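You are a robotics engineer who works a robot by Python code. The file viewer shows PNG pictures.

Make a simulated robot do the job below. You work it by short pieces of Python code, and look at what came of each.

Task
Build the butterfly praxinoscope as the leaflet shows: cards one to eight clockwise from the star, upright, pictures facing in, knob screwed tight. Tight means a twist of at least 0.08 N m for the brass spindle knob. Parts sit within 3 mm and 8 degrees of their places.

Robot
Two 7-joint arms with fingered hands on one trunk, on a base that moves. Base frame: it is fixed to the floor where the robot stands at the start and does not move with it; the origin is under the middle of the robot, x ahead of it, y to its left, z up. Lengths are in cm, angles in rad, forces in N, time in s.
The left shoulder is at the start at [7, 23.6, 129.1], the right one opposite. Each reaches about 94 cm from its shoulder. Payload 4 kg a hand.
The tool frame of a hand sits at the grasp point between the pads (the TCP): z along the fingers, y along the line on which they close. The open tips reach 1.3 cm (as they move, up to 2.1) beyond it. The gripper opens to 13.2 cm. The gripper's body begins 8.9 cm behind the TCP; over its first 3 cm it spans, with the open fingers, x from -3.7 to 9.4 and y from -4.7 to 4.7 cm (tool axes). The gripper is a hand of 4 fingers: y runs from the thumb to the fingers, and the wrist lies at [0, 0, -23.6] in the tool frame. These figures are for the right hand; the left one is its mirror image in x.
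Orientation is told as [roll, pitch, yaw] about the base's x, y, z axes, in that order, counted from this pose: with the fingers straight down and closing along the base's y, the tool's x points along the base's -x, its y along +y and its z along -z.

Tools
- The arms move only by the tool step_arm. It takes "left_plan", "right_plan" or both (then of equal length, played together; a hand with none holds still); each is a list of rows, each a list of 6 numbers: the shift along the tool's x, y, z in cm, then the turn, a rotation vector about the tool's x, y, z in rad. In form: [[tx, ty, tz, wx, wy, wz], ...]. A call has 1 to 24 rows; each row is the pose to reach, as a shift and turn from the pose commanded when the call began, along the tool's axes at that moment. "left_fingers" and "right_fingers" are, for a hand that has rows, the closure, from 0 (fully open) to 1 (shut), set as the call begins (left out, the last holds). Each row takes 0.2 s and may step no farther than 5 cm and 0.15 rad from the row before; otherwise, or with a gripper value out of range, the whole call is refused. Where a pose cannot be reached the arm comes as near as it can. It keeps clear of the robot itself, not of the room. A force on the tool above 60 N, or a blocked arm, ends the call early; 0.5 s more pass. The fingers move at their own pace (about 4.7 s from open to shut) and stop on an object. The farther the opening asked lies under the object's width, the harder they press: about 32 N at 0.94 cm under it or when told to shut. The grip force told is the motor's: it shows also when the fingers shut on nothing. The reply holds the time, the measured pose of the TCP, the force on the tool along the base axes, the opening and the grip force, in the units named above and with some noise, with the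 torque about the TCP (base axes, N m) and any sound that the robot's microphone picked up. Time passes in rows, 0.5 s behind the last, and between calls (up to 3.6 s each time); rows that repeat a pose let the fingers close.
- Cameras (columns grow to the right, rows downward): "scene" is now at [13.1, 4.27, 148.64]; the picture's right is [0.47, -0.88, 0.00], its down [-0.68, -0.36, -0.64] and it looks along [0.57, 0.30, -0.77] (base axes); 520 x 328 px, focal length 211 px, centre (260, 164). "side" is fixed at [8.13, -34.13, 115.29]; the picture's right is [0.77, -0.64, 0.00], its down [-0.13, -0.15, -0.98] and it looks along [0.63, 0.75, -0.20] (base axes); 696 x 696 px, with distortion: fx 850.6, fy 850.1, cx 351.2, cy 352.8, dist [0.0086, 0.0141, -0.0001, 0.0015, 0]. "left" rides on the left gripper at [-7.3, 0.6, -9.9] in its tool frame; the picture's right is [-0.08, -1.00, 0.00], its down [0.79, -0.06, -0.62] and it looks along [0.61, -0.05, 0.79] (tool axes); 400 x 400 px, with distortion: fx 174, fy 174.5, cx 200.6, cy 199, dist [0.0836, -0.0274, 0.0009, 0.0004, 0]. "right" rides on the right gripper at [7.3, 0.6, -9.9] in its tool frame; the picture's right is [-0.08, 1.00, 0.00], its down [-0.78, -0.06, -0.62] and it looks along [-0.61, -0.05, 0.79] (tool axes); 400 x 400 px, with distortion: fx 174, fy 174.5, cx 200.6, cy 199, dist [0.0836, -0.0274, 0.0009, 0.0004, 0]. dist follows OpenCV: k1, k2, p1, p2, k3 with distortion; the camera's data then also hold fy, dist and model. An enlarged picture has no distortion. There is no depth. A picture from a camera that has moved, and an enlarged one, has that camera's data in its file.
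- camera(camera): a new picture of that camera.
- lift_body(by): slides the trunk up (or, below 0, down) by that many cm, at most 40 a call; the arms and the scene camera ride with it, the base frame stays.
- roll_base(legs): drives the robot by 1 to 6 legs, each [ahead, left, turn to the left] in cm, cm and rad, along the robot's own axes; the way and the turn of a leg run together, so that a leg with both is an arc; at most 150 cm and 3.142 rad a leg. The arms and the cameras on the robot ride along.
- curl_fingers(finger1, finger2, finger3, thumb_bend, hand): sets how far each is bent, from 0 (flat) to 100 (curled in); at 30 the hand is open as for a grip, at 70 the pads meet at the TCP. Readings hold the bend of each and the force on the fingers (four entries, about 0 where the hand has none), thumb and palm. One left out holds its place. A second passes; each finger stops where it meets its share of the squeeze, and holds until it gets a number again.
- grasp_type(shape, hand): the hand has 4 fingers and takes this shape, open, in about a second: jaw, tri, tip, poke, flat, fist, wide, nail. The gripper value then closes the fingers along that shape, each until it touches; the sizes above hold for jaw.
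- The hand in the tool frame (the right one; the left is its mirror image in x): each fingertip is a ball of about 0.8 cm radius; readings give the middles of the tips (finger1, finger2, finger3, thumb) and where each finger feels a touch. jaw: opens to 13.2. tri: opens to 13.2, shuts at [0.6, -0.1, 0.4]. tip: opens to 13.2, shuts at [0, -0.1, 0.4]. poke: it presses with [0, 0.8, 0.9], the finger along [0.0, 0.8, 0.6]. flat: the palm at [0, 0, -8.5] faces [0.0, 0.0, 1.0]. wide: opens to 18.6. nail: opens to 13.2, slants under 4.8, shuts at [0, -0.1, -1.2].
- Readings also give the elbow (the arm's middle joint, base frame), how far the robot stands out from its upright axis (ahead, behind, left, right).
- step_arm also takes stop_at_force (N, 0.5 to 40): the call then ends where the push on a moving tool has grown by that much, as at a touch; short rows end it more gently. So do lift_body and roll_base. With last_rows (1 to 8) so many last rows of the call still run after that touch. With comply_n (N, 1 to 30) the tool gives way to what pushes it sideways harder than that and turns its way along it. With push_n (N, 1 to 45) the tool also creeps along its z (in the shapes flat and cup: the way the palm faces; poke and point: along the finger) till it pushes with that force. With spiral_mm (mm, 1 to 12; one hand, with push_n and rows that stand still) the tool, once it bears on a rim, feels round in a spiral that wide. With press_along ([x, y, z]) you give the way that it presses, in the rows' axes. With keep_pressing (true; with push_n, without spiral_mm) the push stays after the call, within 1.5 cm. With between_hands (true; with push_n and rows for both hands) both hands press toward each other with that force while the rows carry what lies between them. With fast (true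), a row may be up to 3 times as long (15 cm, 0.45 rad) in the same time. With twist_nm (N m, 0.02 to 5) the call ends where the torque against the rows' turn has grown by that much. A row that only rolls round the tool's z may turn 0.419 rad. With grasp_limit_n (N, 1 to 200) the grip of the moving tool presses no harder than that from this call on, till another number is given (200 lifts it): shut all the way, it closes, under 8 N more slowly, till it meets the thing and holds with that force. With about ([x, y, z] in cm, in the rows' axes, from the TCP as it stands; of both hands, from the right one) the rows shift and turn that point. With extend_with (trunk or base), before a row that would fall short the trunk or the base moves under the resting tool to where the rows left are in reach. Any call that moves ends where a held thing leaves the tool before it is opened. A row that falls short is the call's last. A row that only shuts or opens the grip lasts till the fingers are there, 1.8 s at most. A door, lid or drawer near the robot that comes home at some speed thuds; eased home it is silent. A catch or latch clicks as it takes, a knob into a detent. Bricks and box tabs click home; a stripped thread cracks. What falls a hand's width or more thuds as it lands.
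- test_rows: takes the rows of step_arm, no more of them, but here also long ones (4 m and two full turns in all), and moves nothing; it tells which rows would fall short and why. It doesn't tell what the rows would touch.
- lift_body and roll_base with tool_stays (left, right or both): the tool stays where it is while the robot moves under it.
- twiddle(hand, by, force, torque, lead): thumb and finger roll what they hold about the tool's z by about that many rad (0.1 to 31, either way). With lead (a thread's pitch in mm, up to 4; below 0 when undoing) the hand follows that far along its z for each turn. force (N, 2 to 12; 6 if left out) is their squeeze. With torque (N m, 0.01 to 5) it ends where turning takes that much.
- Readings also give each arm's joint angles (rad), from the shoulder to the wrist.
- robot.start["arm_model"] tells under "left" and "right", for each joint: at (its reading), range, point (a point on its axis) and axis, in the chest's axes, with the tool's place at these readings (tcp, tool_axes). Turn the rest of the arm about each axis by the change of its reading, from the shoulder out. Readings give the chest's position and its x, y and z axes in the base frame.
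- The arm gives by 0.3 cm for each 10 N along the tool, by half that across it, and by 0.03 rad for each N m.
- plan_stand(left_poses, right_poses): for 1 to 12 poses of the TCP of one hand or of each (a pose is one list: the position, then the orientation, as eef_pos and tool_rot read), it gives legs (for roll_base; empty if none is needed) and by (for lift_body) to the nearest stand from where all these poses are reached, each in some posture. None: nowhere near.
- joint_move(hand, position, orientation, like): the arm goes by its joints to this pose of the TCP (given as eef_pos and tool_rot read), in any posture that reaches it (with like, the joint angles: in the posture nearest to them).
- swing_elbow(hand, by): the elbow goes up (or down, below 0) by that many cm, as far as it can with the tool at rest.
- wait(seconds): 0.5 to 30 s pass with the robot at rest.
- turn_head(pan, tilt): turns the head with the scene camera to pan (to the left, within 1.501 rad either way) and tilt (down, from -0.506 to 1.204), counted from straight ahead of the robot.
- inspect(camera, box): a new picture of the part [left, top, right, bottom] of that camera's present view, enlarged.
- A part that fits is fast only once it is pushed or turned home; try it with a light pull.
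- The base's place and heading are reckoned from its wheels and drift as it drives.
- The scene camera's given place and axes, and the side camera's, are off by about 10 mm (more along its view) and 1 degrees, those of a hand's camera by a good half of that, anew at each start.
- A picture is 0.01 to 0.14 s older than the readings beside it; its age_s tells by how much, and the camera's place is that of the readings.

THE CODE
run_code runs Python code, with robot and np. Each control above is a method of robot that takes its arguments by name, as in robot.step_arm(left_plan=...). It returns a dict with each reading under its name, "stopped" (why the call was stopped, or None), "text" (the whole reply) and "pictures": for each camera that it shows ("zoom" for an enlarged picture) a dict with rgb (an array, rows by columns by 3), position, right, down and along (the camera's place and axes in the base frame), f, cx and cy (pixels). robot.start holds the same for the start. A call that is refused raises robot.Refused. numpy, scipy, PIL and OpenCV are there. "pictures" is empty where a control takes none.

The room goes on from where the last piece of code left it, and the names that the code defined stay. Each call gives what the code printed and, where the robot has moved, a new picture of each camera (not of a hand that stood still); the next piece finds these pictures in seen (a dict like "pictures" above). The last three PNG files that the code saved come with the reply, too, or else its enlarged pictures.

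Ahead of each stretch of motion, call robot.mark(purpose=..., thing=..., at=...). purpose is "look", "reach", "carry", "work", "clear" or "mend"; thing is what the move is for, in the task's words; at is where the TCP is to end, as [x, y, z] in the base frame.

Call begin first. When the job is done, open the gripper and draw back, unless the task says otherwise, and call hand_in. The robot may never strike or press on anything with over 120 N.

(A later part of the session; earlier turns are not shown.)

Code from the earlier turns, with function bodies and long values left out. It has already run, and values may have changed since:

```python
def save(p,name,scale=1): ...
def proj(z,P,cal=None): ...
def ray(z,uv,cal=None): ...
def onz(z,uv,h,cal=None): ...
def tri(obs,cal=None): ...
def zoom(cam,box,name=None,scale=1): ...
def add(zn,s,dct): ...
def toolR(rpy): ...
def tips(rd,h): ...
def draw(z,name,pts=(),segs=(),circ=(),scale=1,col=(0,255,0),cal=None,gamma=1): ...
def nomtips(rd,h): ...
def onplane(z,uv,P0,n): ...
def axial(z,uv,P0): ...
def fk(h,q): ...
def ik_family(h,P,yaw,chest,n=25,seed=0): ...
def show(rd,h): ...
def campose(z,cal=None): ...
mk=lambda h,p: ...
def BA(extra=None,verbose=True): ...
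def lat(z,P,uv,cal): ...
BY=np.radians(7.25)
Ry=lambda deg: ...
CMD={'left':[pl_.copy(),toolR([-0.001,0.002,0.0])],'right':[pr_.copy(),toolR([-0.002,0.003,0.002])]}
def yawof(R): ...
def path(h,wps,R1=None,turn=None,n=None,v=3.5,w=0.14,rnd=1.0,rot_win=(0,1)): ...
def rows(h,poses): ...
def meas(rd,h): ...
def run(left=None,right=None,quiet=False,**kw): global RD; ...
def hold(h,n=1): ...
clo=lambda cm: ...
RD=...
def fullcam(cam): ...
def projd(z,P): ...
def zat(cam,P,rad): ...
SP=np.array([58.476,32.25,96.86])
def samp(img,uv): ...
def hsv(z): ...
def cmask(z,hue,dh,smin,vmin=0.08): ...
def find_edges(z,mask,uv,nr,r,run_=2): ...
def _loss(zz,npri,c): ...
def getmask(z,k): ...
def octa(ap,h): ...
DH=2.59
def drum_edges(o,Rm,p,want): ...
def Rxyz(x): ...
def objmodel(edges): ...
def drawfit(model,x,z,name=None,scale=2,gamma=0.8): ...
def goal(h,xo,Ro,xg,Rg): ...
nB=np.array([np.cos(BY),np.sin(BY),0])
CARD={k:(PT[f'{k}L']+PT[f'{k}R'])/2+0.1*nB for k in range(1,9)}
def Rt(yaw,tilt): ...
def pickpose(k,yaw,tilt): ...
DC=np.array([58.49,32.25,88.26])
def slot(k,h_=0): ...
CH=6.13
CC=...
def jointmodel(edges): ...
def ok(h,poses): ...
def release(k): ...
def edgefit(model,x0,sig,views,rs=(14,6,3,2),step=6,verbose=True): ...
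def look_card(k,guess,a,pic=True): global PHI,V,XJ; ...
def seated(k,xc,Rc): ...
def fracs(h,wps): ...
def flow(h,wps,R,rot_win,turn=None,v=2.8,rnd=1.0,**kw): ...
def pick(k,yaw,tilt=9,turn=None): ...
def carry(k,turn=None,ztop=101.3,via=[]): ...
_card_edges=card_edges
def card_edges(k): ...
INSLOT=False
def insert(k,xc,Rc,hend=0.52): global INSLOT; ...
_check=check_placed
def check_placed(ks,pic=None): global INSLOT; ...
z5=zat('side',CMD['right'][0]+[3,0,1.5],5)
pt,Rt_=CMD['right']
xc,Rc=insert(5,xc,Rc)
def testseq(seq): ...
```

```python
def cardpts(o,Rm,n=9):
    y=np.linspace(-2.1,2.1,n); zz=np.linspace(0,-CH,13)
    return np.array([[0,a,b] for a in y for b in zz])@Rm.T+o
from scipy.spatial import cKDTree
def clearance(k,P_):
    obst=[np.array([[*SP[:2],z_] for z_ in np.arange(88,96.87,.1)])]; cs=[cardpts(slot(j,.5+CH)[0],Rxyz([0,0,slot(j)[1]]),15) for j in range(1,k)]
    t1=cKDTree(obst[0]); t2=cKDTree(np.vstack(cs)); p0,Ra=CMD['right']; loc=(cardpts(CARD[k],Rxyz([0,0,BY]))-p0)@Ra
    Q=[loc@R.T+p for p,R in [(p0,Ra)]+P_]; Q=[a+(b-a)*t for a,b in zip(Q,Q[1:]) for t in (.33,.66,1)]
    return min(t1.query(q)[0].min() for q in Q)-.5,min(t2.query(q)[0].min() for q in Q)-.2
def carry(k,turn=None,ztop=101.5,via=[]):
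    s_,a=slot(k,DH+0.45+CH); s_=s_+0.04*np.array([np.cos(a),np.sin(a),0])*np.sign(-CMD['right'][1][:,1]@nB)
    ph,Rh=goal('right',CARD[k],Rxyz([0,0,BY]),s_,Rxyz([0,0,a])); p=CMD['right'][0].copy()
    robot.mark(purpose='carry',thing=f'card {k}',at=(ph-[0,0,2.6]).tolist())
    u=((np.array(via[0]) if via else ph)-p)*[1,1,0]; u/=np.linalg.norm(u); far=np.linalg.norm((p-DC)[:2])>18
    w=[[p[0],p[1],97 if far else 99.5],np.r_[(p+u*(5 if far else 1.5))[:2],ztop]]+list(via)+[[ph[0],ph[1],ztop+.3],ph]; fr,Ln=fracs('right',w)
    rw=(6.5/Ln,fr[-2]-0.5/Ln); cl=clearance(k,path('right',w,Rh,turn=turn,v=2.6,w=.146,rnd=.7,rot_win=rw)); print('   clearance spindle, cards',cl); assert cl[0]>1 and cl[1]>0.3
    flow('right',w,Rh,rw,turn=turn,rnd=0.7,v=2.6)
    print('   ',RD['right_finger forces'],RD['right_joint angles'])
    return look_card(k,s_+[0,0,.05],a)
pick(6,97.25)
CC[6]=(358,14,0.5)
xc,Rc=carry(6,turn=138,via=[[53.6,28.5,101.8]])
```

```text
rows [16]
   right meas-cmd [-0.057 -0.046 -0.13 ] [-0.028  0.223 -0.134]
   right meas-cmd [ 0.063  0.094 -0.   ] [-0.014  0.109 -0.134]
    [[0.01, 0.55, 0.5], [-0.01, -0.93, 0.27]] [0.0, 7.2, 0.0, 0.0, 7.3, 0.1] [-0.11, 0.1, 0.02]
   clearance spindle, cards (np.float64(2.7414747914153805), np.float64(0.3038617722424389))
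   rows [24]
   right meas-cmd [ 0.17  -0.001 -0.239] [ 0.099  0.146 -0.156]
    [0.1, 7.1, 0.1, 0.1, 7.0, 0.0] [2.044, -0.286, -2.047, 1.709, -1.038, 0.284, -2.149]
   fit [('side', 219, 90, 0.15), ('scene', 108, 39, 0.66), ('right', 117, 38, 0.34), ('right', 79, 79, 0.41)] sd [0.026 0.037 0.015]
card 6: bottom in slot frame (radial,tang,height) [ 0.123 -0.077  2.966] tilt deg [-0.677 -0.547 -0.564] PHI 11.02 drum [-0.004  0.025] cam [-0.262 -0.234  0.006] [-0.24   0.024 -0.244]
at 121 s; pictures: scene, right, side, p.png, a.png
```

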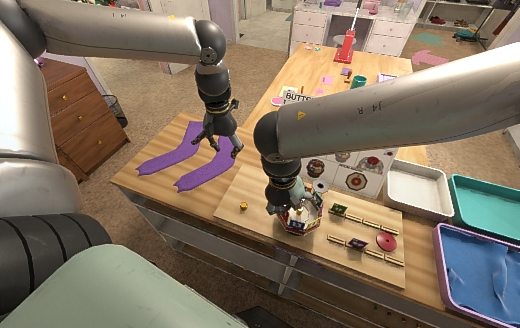

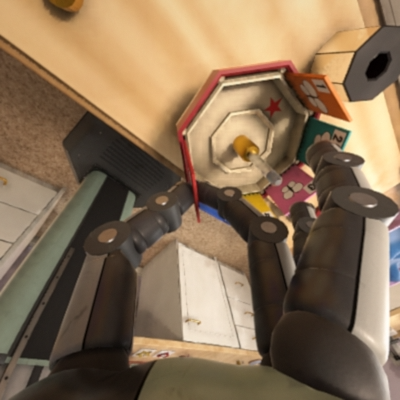

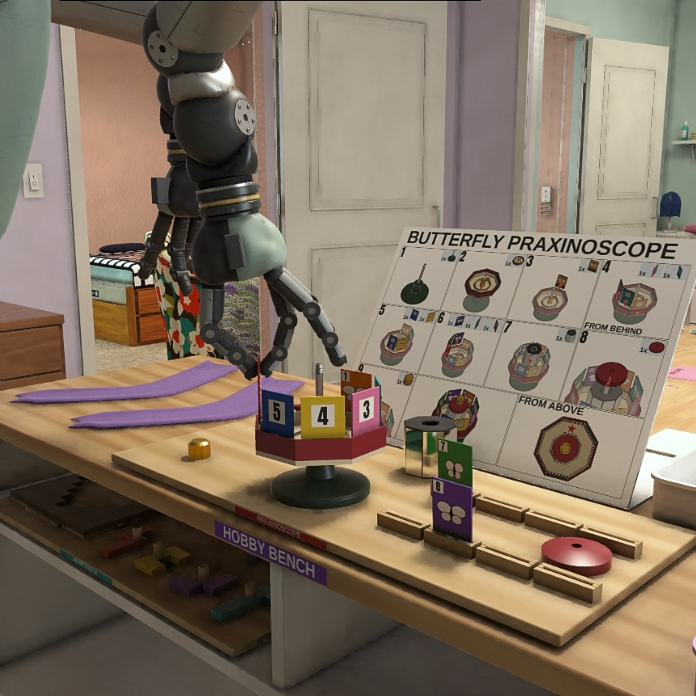

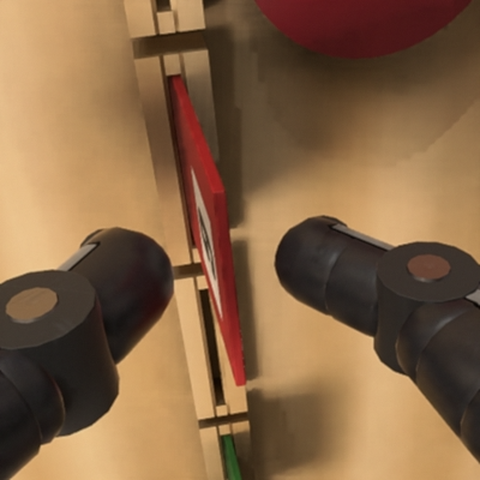

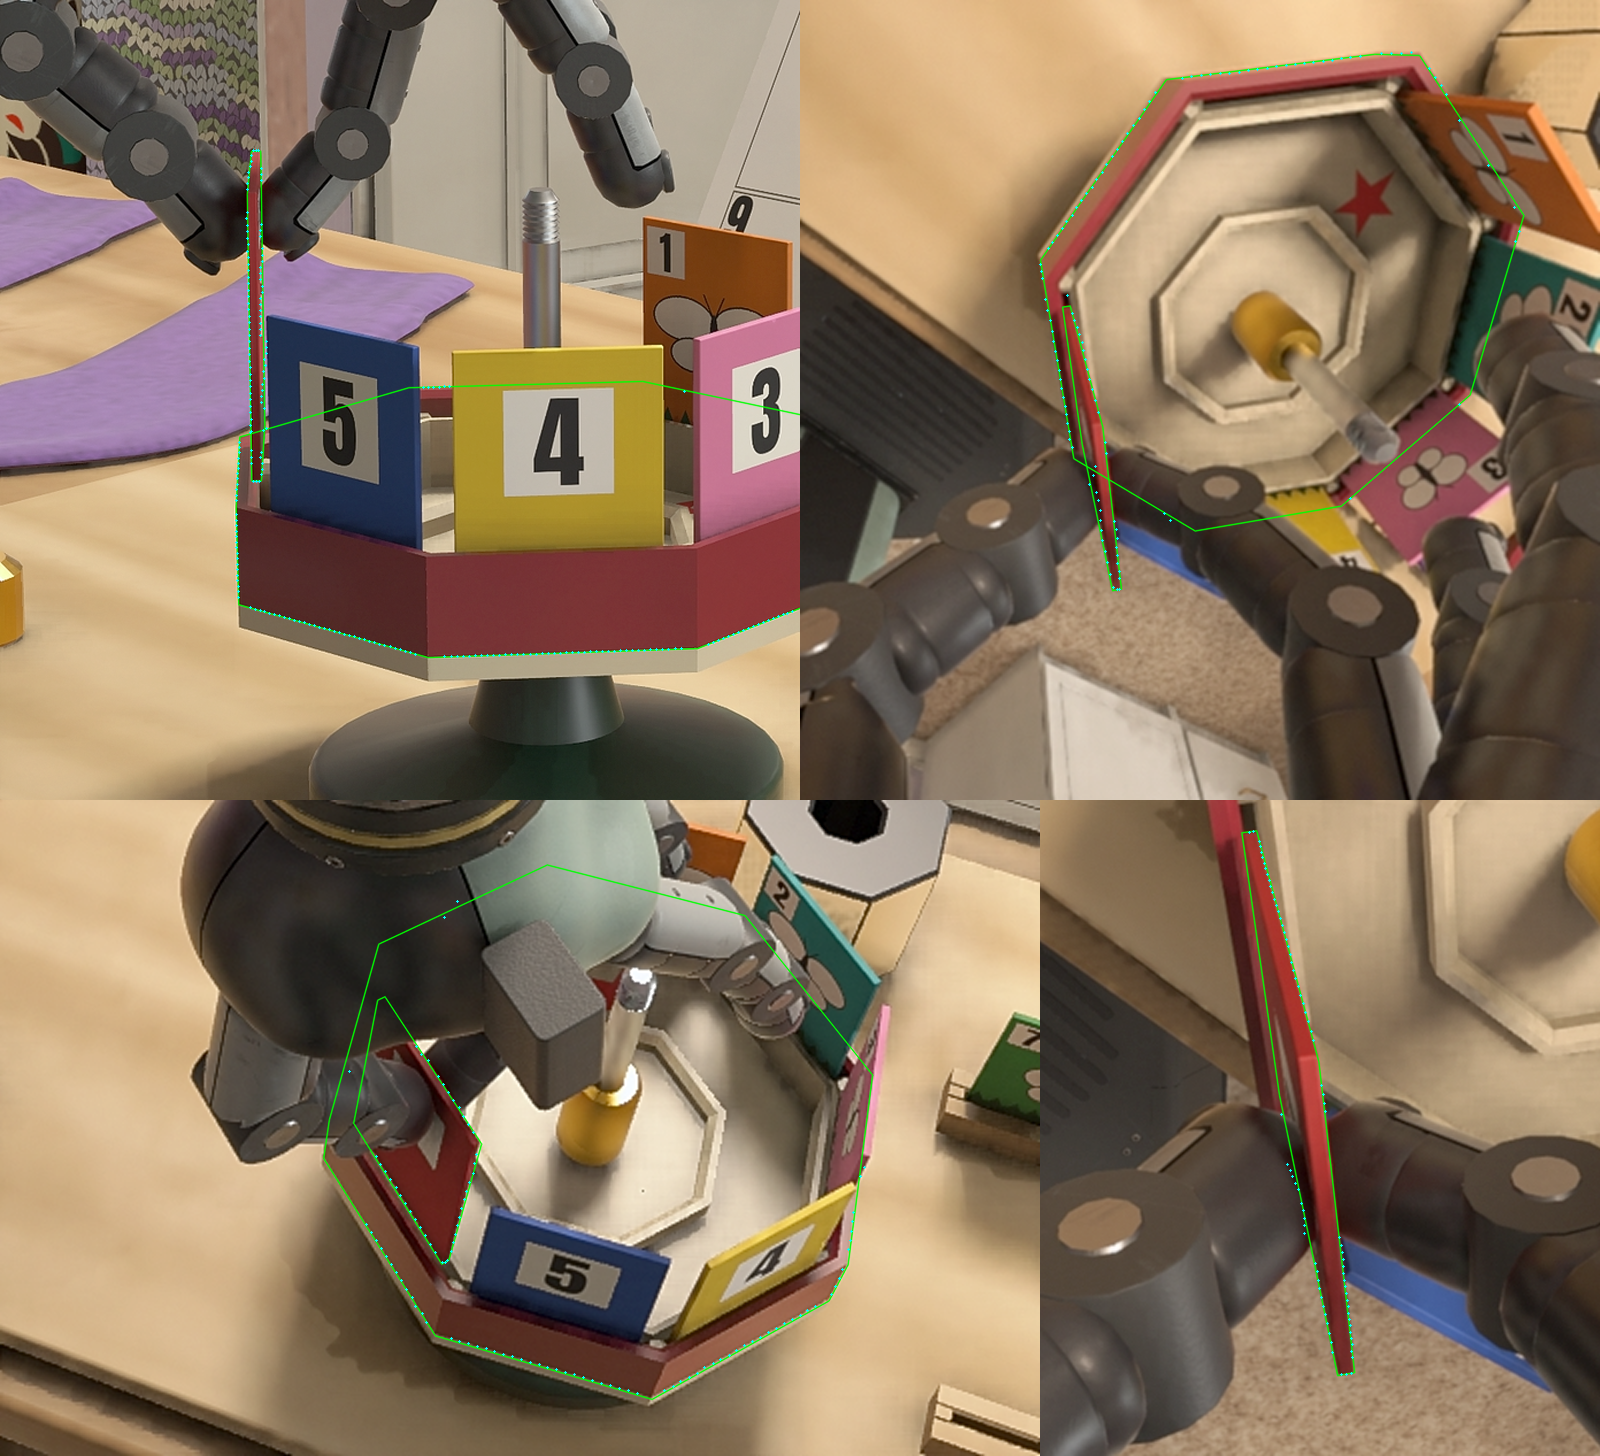

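```python
xc,Rc=insert(6,xc,Rc); seated(6,xc,Rc)
release(6); check_placed([5,6],pic=True)
def testseq(seq,leftto=None):
    sv=[CMD['right'][0].copy(),CMD['right'][1].copy()]; P_=[]
    for p,R,turn in seq:
        q=path('right',[p],R,turn=turn,n=4 if turn else 2); P_+=q; CMD['right']=[q[-1][0],q[-1][1]]
    CMD['right']=sv; kw={}
    if leftto is not None: kw['left_plan']=rows('left',[(np.array(leftto,float),Ry(0))]*len(P_))
    return [l for l in robot.test_rows(right_plan=rows('right',P_),**kw)['text'].split('\n') if 'fingertips' not in l]
for k in (7,8):
  for lt_ in (None,[57,68,102]):
    yaw=97.25; pp,Rp=pickpose(k,yaw,9); s_,a=slot(k,0.5+CH); dR=Rxyz([0,0,a-BY]); pg=s_+dR@(pp-CARD[k]); Rg=dR@Rp
    print(k,lt_,testseq([(pp+[0,0,10],Rp,yaw-236),(pp,Rp,None),(pp+[0,0,12],Rp,None),(pg+[0,0,7.2],Rg,45*(9-k)),(pg,Rg,None)],lt_))
```

```text
t 123.1 stopped None right pos [53.78, 35.59, 94.46] rot [0.165, -0.009, -2.155] F [0.6, -0.3, -0.3] T [0.02, 0.02, 0.01] open 0.0 grip 8.6 
  ff [0.0, 6.9, 0.1, 0.1, 7.0, 0.0] q [1.948, -0.293, -2.037, 1.669, -1.11, 0.215, -2.194] chest [12.11, 24.69, 129.07]
  >> right_touch [None, [-0.01, -0.02, 0.37], None, [-0.02, -0.18, 0.46]]
  >> right joints allow a turn about the tool's z of [5.236, -0.873]
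   right meas-cmd [ 0.228  0.005 -0.074] [ 0.186 -0.014  0.085]
   fit [('side', 191, 59, 0.14), ('scene', 91, 16, 0.48), ('right', 118, 31, 0.52), ('right', 67, 67, 0.24)] sd [0.034 0.048 0.024]
card 6: bottom in slot frame (radial,tang,height) [-0.002 -0.034  0.654] tilt deg [-0.03  -0.679  0.257] PHI 10.84 drum [-0.001  0.023] cam [-0.065 -0.153 -0.047] [-0.099 -0.023 -0.099]
   right meas-cmd [ 0.088  0.085 -0.02 ] [ 0.186 -0.014  0.199]
drum [0.011 0.031 0.   ] [-0.018 -0.044 10.853]
 card 5 top off [ 0.013 -0.095 -0.01 ] deg [-0.133  0.195 -0.729] [90, 35]
 card 6 top off [ 0.023 -0.025  0.01 ] deg [-0.157 -0.449  0.233] [67, 18]
7 None ['every row is in reach']
7 [57, 68, 102] ['every row is in reach']
8 None ['every row is in reach']
8 [57, 68, 102] ['every row is in reach']
at 126 s; pictures: scene, right, side, a.png, b.png, c.png
```

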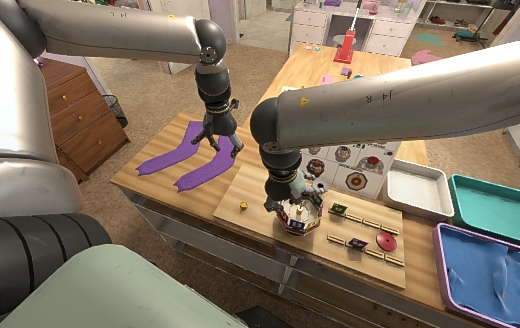

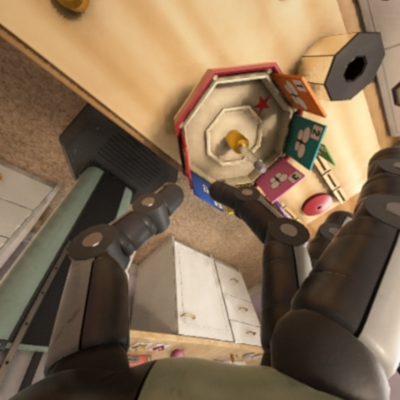

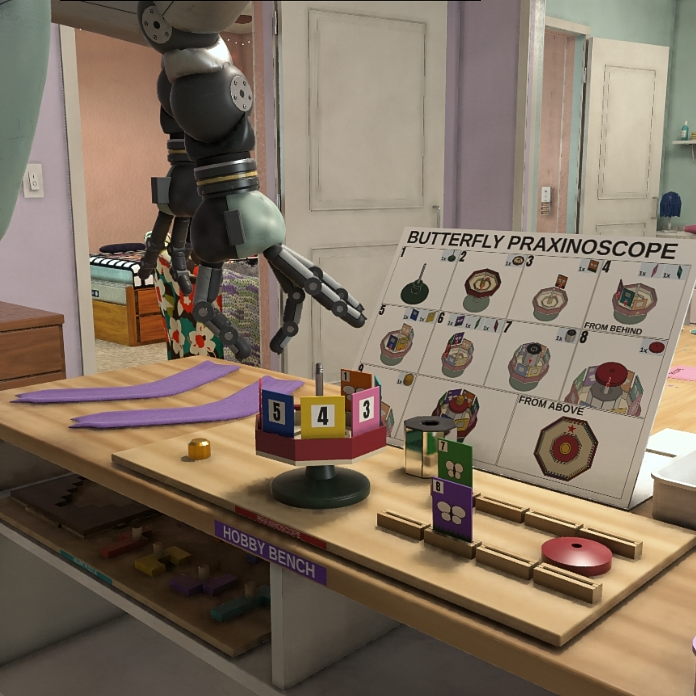

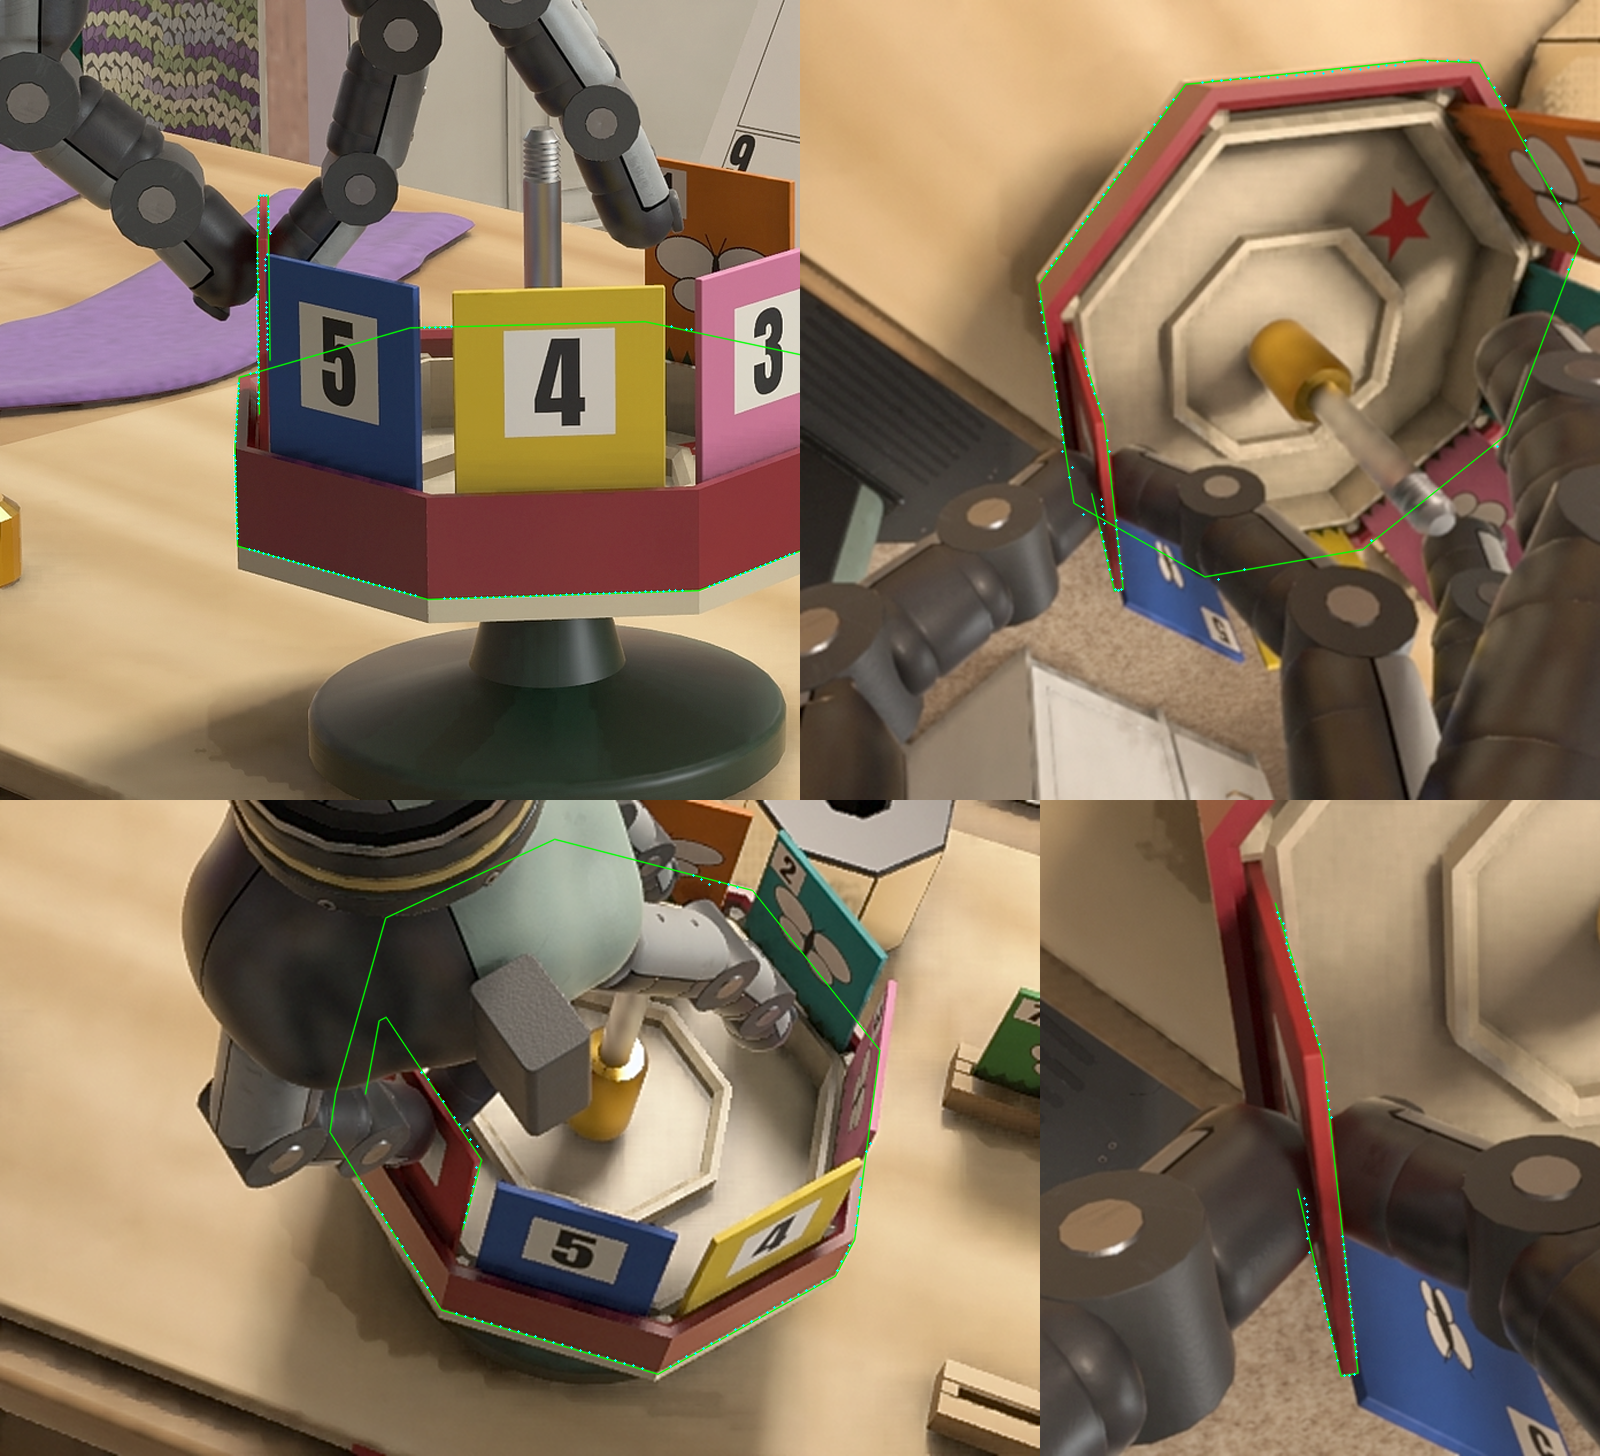

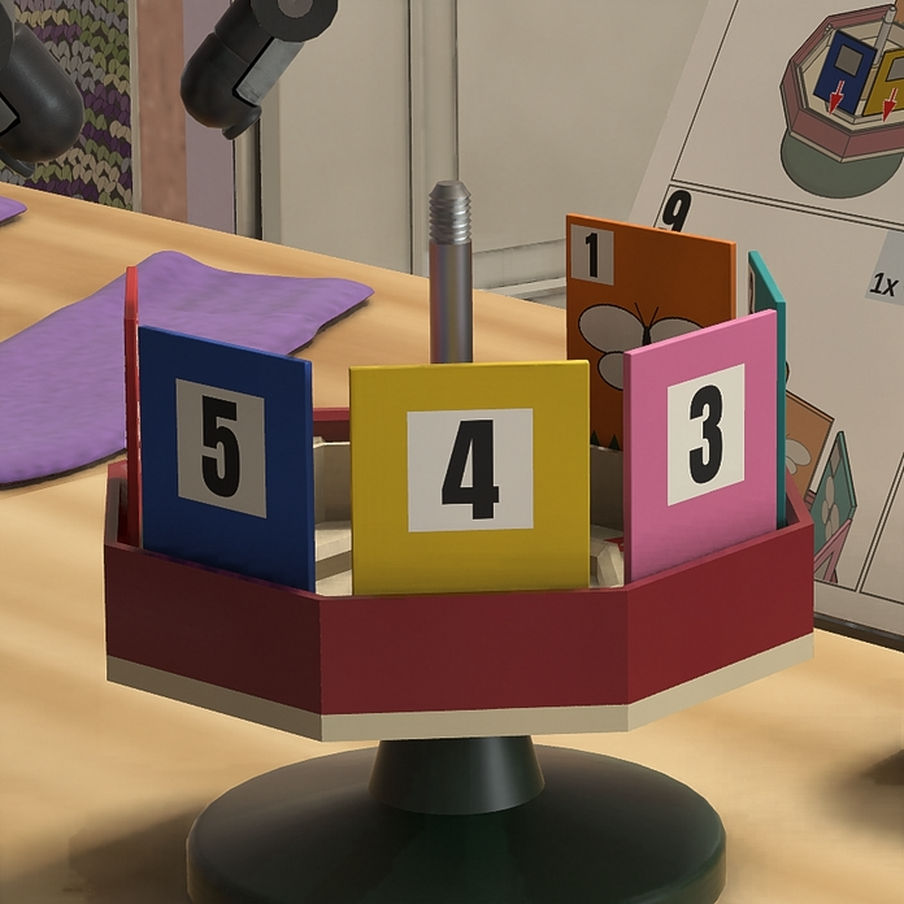

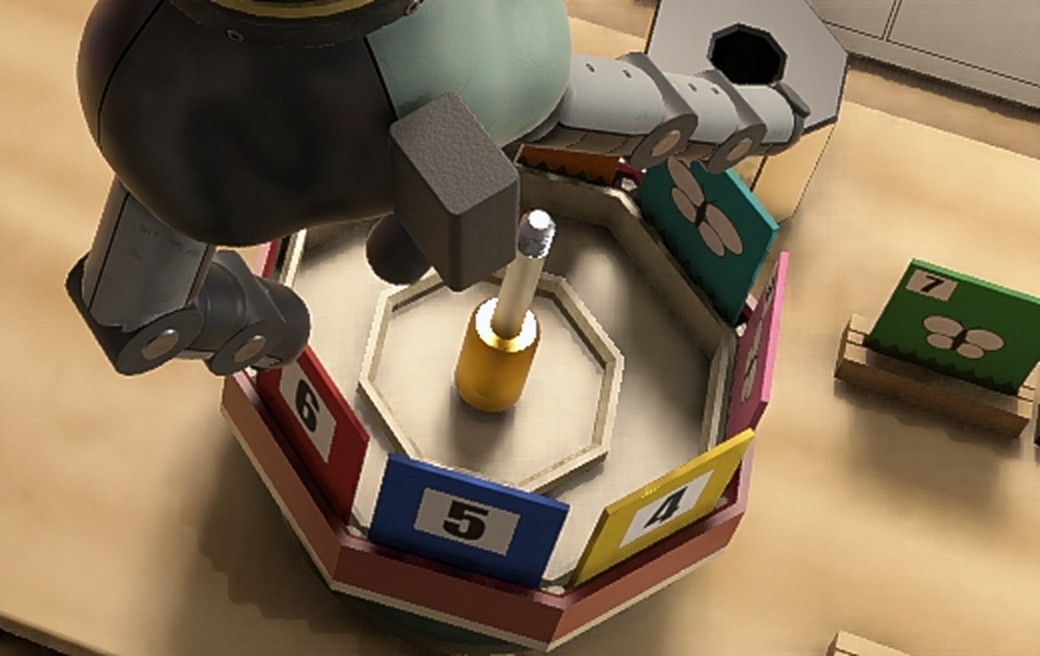

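```python
def pick(k,yaw,tilt=9,turn=None):
    pp,Rp=pickpose(k,yaw,tilt); p=CMD['right'][0]
    robot.mark(purpose='reach',thing=f'card {k}',at=pp.tolist())
    m0=p+(pp-p)*0.2; m0[2]=100.3; mid=p+(pp-p)*0.7; mid[2]=100; w=[m0,mid,pp+[0,0,8],pp]; fr,Ln=fracs('right',w)
    flow('right',w,Rp,(0,fr[2]+0.5/Ln),turn=turn,rnd=1.2)
    zr=zoom('right',[140,125,260,245],'p.png',1.2)
    run(right=hold('right',1),right_fingers=1.0,grasp_limit_n=8,quiet=True); print('   ',RD['right_fingertips'][1::2],RD['right_finger forces'],RD.get('right_mean force'))
pick(7,97.25,turn=-138)
xc,Rc=carry(7,turn=93,ztop=102,via=[[63.2,36.2,102.2]])
```

```text
rows [23]
   right meas-cmd [-0.031 -0.059 -0.008] [-0.135  0.152 -0.019]
   right meas-cmd [ 0.099 -0.009  0.052] [-0.12   0.038 -0.019]
    [[0.02, 0.56, 0.46], [0.02, -1.04, 0.32]] [0.1, 2.4, 0.1, 0.1, 2.5, 0.0] [0.2, -0.22, 0.22]
   clearance spindle, cards (np.float64(3.3932591915382875), np.float64(0.48994255735005515))
   rows [20]
   right meas-cmd [0.265 0.13  0.051] [-0.041 -0.066 -0.334]
    [0.0, 6.6, 0.0, 0.0, 6.5, 0.0] [1.908, -0.389, -2.023, 1.302, -1.255, 0.436, -1.669]
   fit [('side', 209, 72, 0.16), ('scene', 118, 53, 0.36), ('right', 134, 60, 0.29), ('right', 117, 117, 0.55)] sd [0.031 0.029 0.03 ]
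card 7: bottom in slot frame (radial,tang,height) [ 0.031 -0.063  3.138] tilt deg [-0.261  0.311 -0.188] PHI 10.92 drum [-0.003  0.024] cam [-0.212 -0.068  0.029] [-0.096  0.105  0.026]
at 137 s; pictures: scene, right, side, p.png, a.png
```

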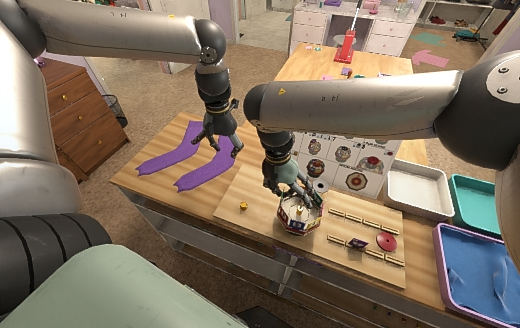

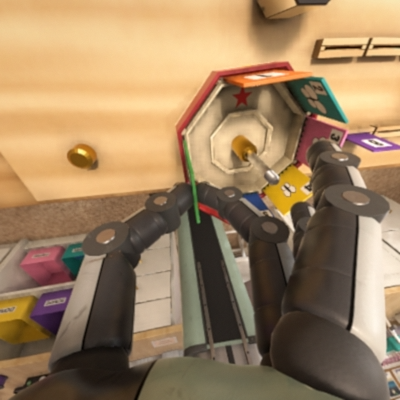

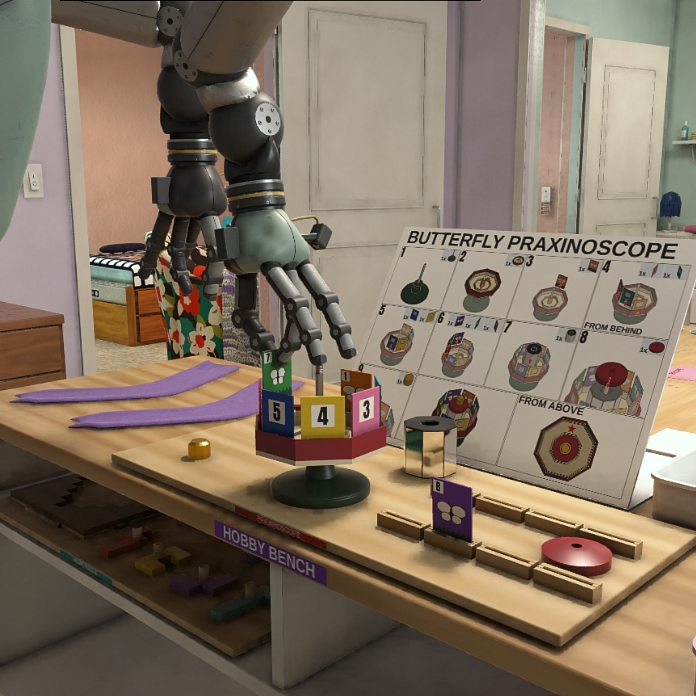

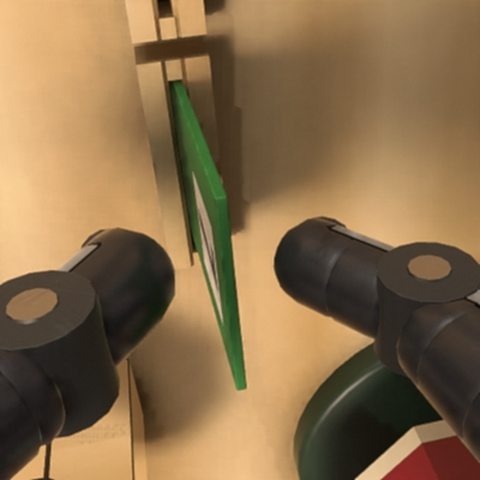

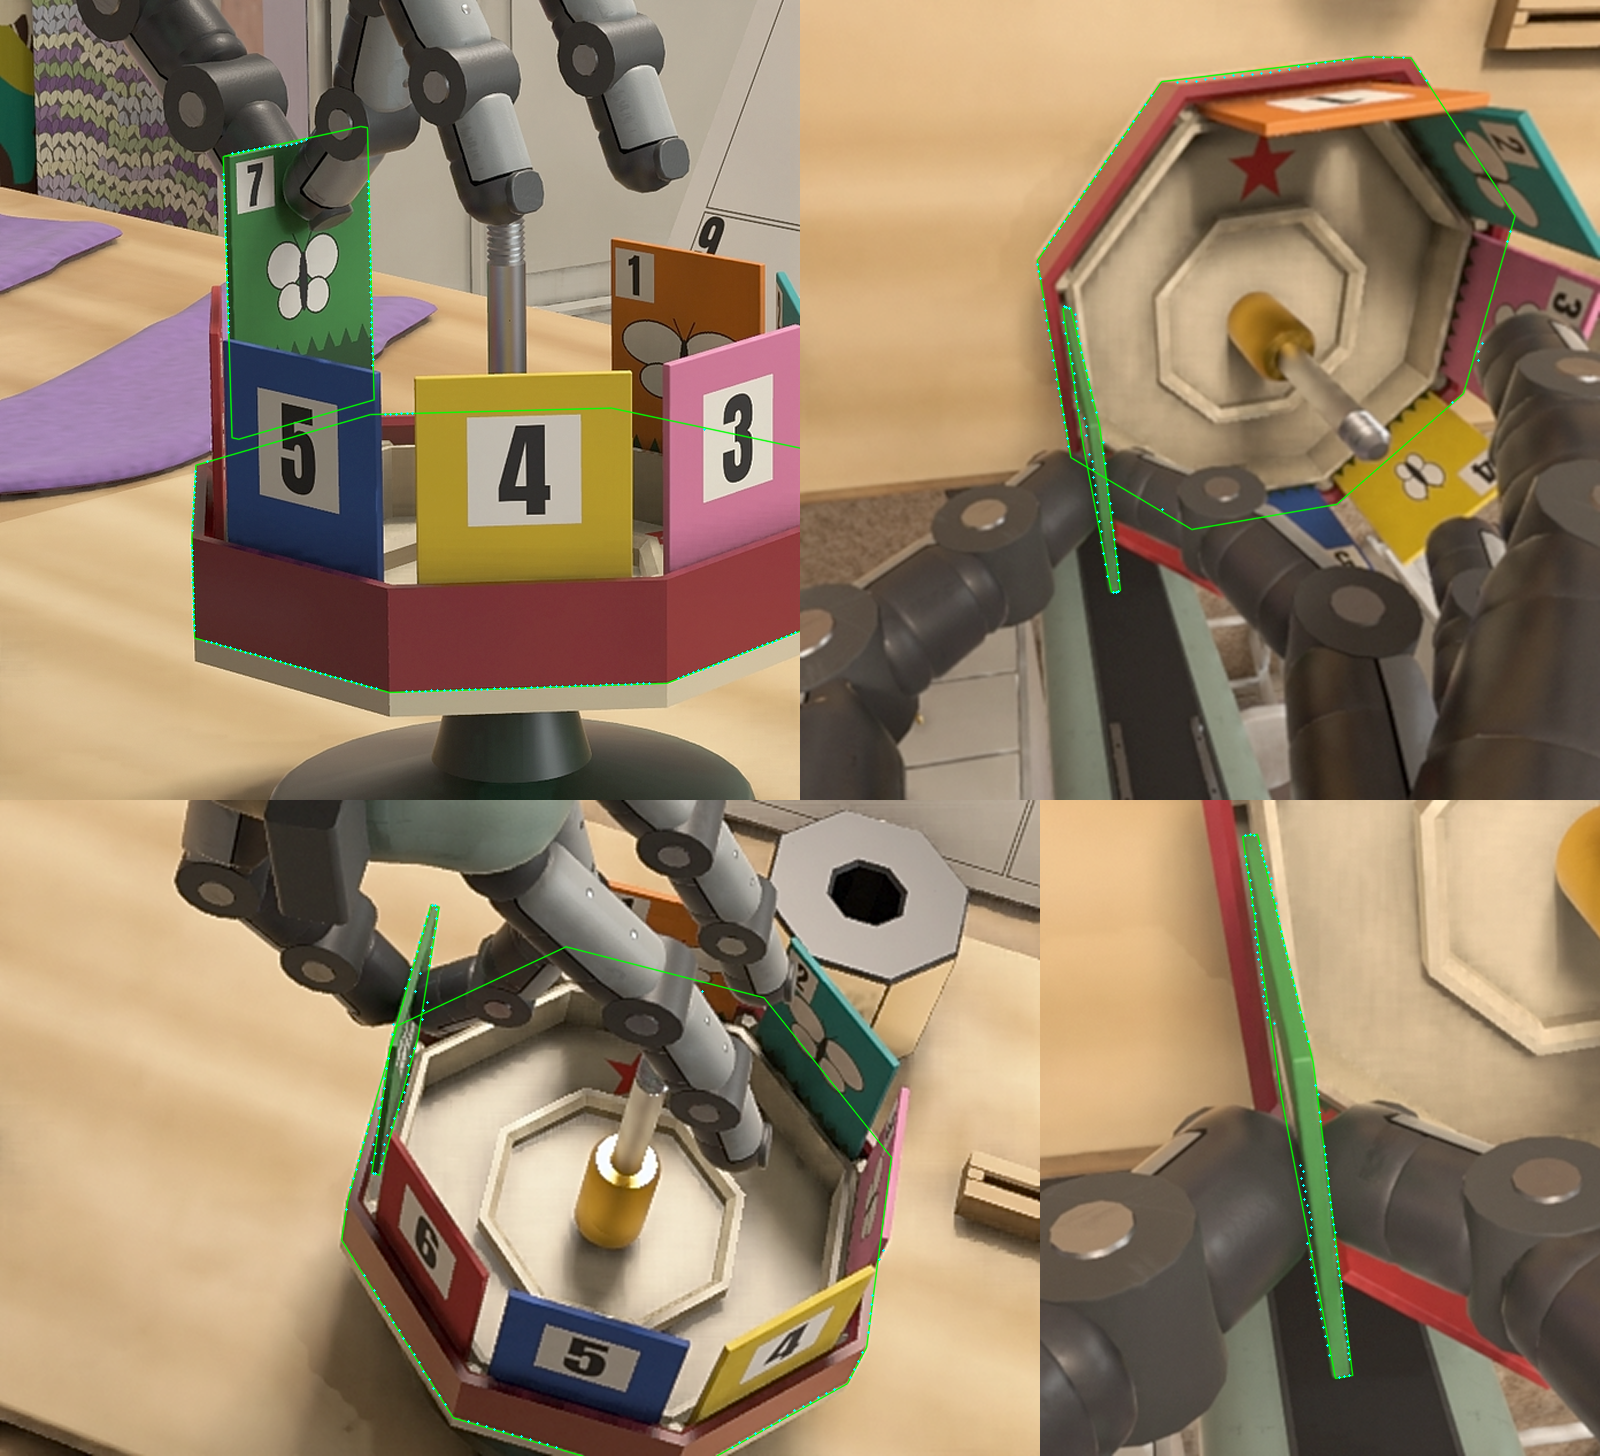

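```python
ok('right',path('right',[CMD['right'][0]-[0,0,2.7]],None,n=6))
xc,Rc=insert(7,xc,Rc); seated(7,xc,Rc)
release(7); check_placed([6,7])
pick(8,97.25,turn=-93)
xc,Rc=carry(8,turn=48,ztop=102,via=[[63,29,102.2]])
```

```text
t 139.9 stopped None right pos [57.49, 38.27, 94.37] rot [0.153, -0.005, -2.947] F [0.4, -0.4, 0.7] T [-0.05, -0.01, 0.04] open 0.02 grip 8.0 
  ff [0.0, 6.2, 0.0, 0.0, 6.0, 0.1] q [1.857, -0.396, -2.056, 1.29, -1.222, 0.403, -1.67] chest [12.21, 24.69, 128.98]
  >> right_touch [None, [0.11, 0.0, 0.44], None, [0.04, -0.27, 0.51]]
  >> right joints allow a turn about the tool's z of [4.712, 0.0]
   right meas-cmd [0.161 0.167 0.009] [-0.081  0.01   0.108]
   fit [('side', 173, 37, 0.66), ('scene', 113, 28, 0.48), ('right', 113, 34, 0.27), ('right', 78, 78, 0.48)] sd [0.032 0.029 0.026]
card 7: bottom in slot frame (radial,tang,height) [0.089 0.017 0.505] tilt deg [0.116 0.295 0.068] PHI 10.81 drum [0.001 0.035] cam [-0.145 -0.133  0.016] [-0.09   0.082 -0.02 ]
   right meas-cmd [0.191 0.177 0.07 ] [-0.059 -0.102  0.108]
drum [ 0.011  0.032 -0.   ] [-0.019 -0.044 10.793]
 card 6 top off [ 0.041 -0.01   0.012] deg [-0.189 -0.362  0.184] [64, 28]
 card 7 top off [ 0.1   -0.003  0.011] deg [ 0.113 -0.038  0.405] [57, 31]
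   rows [18]
   right meas-cmd [ 0.352  0.021 -0.028] [-0.128  0.095 -0.019]
   right meas-cmd [ 0.032  0.091 -0.028] [-0.128  0.095 -0.019]
    [[-0.01, 0.53, 0.46], [0.01, -1.12, 0.38]] [0.0, 3.4, 0.0, 0.0, 3.5, 0.0] [-0.06, -0.11, 0.16]
   clearance spindle, cards (np.float64(2.2185803332117935), np.float64(0.48931522125034227))
   rows [19]
   right meas-cmd [ 0.071 -1.055  5.261] [ 0.065 -0.115 -1.293]
    [0.0, 6.6, 0.0, 0.0, 6.6, 0.0] [2.009, -0.37, -2.135, 1.14, -1.22, 0.742, -1.063]
   fit [('side', 164, 0, 0.18), ('scene', 70, 2, 0.22), ('right', 91, 27, 0.71), ('right', 59, 59, 0.75)] sd [0.124 0.086 0.143]
card 8: bottom in slot frame (radial,tang,height) [-0.817 -0.014  3.104] tilt deg [-0.011  0.655 -0.498] PHI 10.85 drum [0.003 0.021] cam [-0.023 -0.049  0.023] [-0.187  0.109  0.016]
at 152 s; pictures: scene, right, side, p.png, a.png
```

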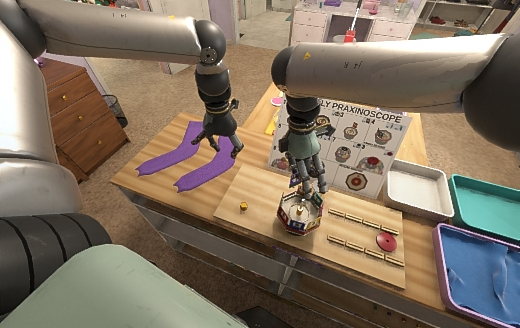

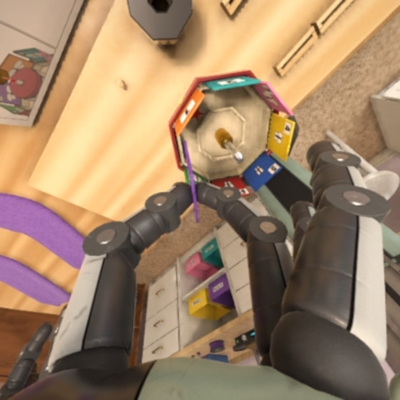

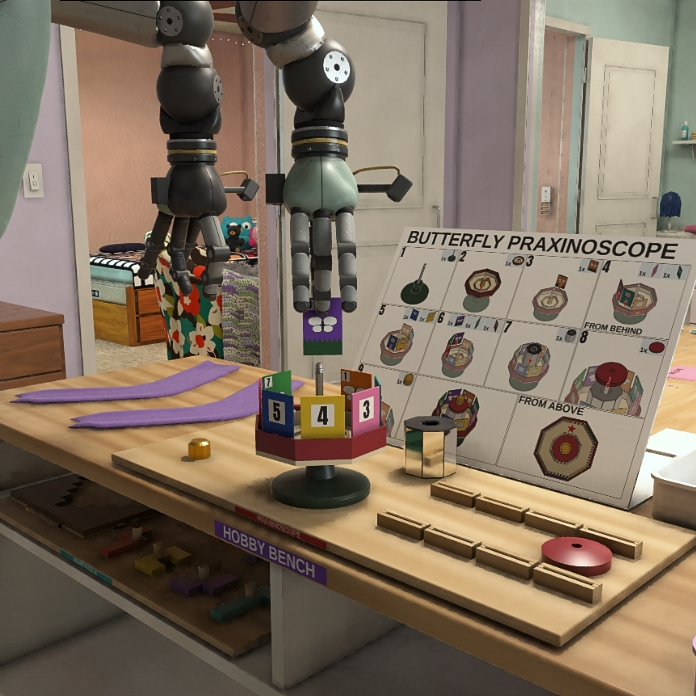

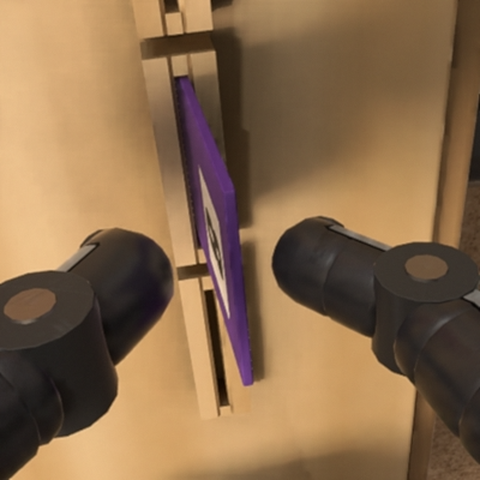

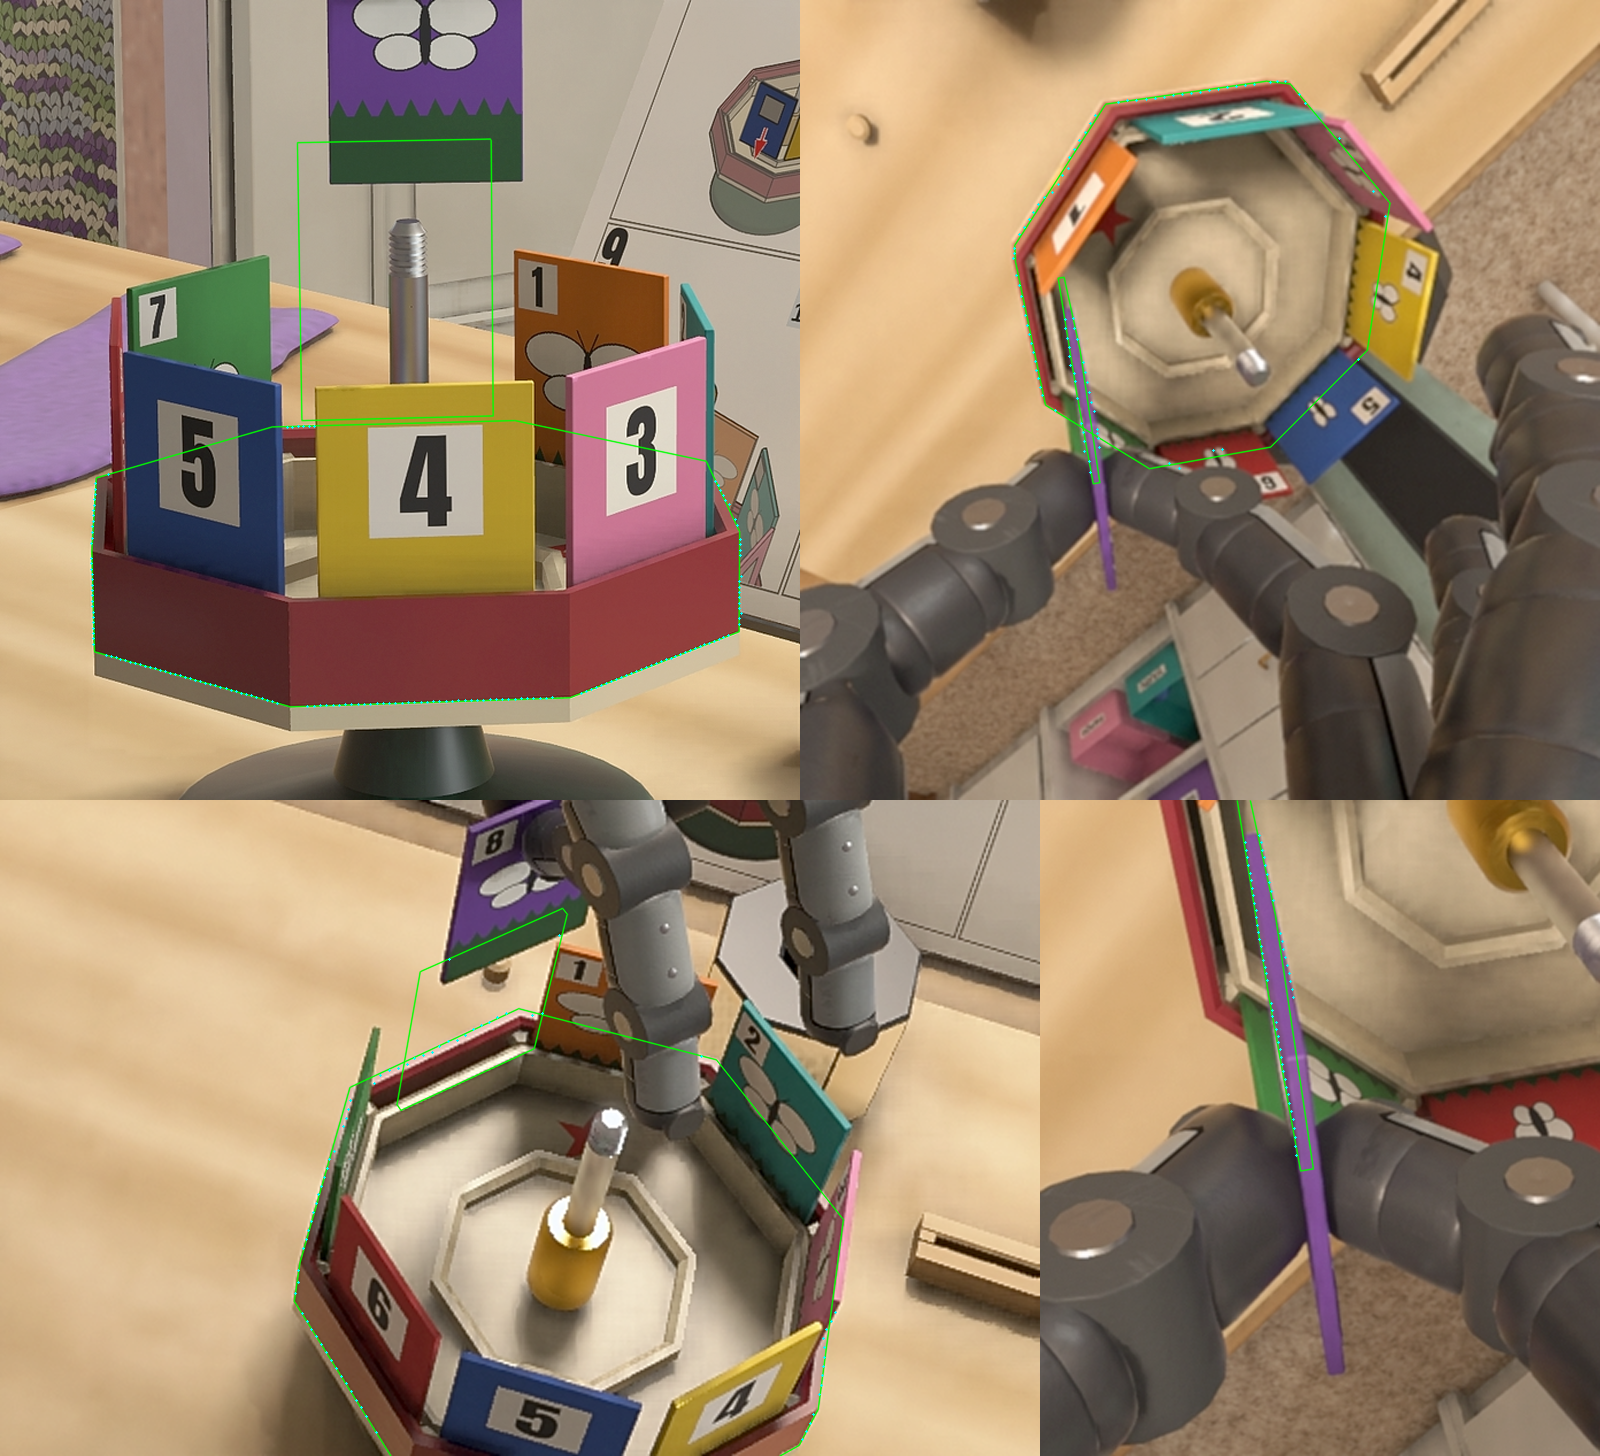

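```python
print(RD['text']); print(CMD['right'][0])
print(robot.test_rows(right_plan=[[0,0,0,0,0,0]])['text']); print(tips(RD,'right'))
```

```text
time: 152.5
left_eef_pos: [59.98, 58.99, 101.9]
left_tool_rot: [0.0, 0.002, -0.002]
left_contact_force: [-0.3, 0.0, 0.4]
left_torque: [0.05, -0.02, -0.01]
left_opening: 4.09
left_grip_force: 0.1
left_shape: tip
left_bend: [2.0, 58.0, 2.0, 58.0]
left_finger forces: [0.1, 0.0, 0.0, 0.0, 0.0, 0.0]
left_fingertips: [[-2.28, 9.95, -1.04], [0.01, 2.82, 0.47], [2.22, 10.02, -0.95], [-0.02, -3.05, 0.31]]
left_joint angles: [2.168, 0.984, -2.234, 1.946, -1.318, 0.237, -2.258]
left_elbow: [37.45, 75.55, 139.52]
right_eef_pos: [61.95, 36.18, 102.24]
right_tool_rot: [0.155, 0.001, 2.522]
right_contact_force: [0.8, 0.0, 0.1]
right_torque: [-0.02, 0.02, -0.01]
right_opening: 0.0
right_grip_force: 7.8
right_shape: tip
right_bend: [26.0, 71.0, 25.0, 69.0]
right_finger forces: [0.0, 6.6, 0.0, 0.0, 6.6, 0.0]
right_fingertips: [[2.38, 7.78, 0.42], [-0.01, 0.53, 0.46], [-2.31, 7.93, 0.36], [0.07, -1.02, 0.23]]
right_touch: [-, [-0.01, -0.12, 0.44], -, [0.05, -0.29, 0.44]]
right_joint angles: [2.009, -0.37, -2.135, 1.14, -1.22, 0.742, -1.063]
right_elbow: [47.79, 15.85, 140.73]
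right hand out of reach, approached as far as the arm can: row 16 (row 16: the arm would meet the robot's body; short by 2.1 cm and 0.017 rad)
right joints allow a turn about the tool's z of: [4.189, -0.175]
trunk travel left (down, up): [-77.1, 16.9]
robot x, y, heading: [11.89, 24.59, -0.0]
stands out: [59.9, 28.8, 59.7, 30.7]
chest position: [12.11, 24.73, 129.06]
chest axes: [[1.0, 0.0004, -0.0036], [-0.0004, 1.0, -0.0023], [0.0036, 0.0023, 1.0]]
head pan, tilt: [0.485, 0.871]
[61.879 37.235 96.979]
every row is in reach
right fingertips at the last pose, as now bent (base frame): [[59.4, 28.5, 103.2], [61.8, 35.7, 101.9], [55.7, 31.1, 103.3], [62.6, 36.9, 101.9]]
[[ 59.386  28.488 103.028]
 [ 61.597  35.701 101.867]
 [ 55.487  31.098 103.106]
 [ 62.572  36.931 101.855]]
at 152 s; pictures: scene, side
```

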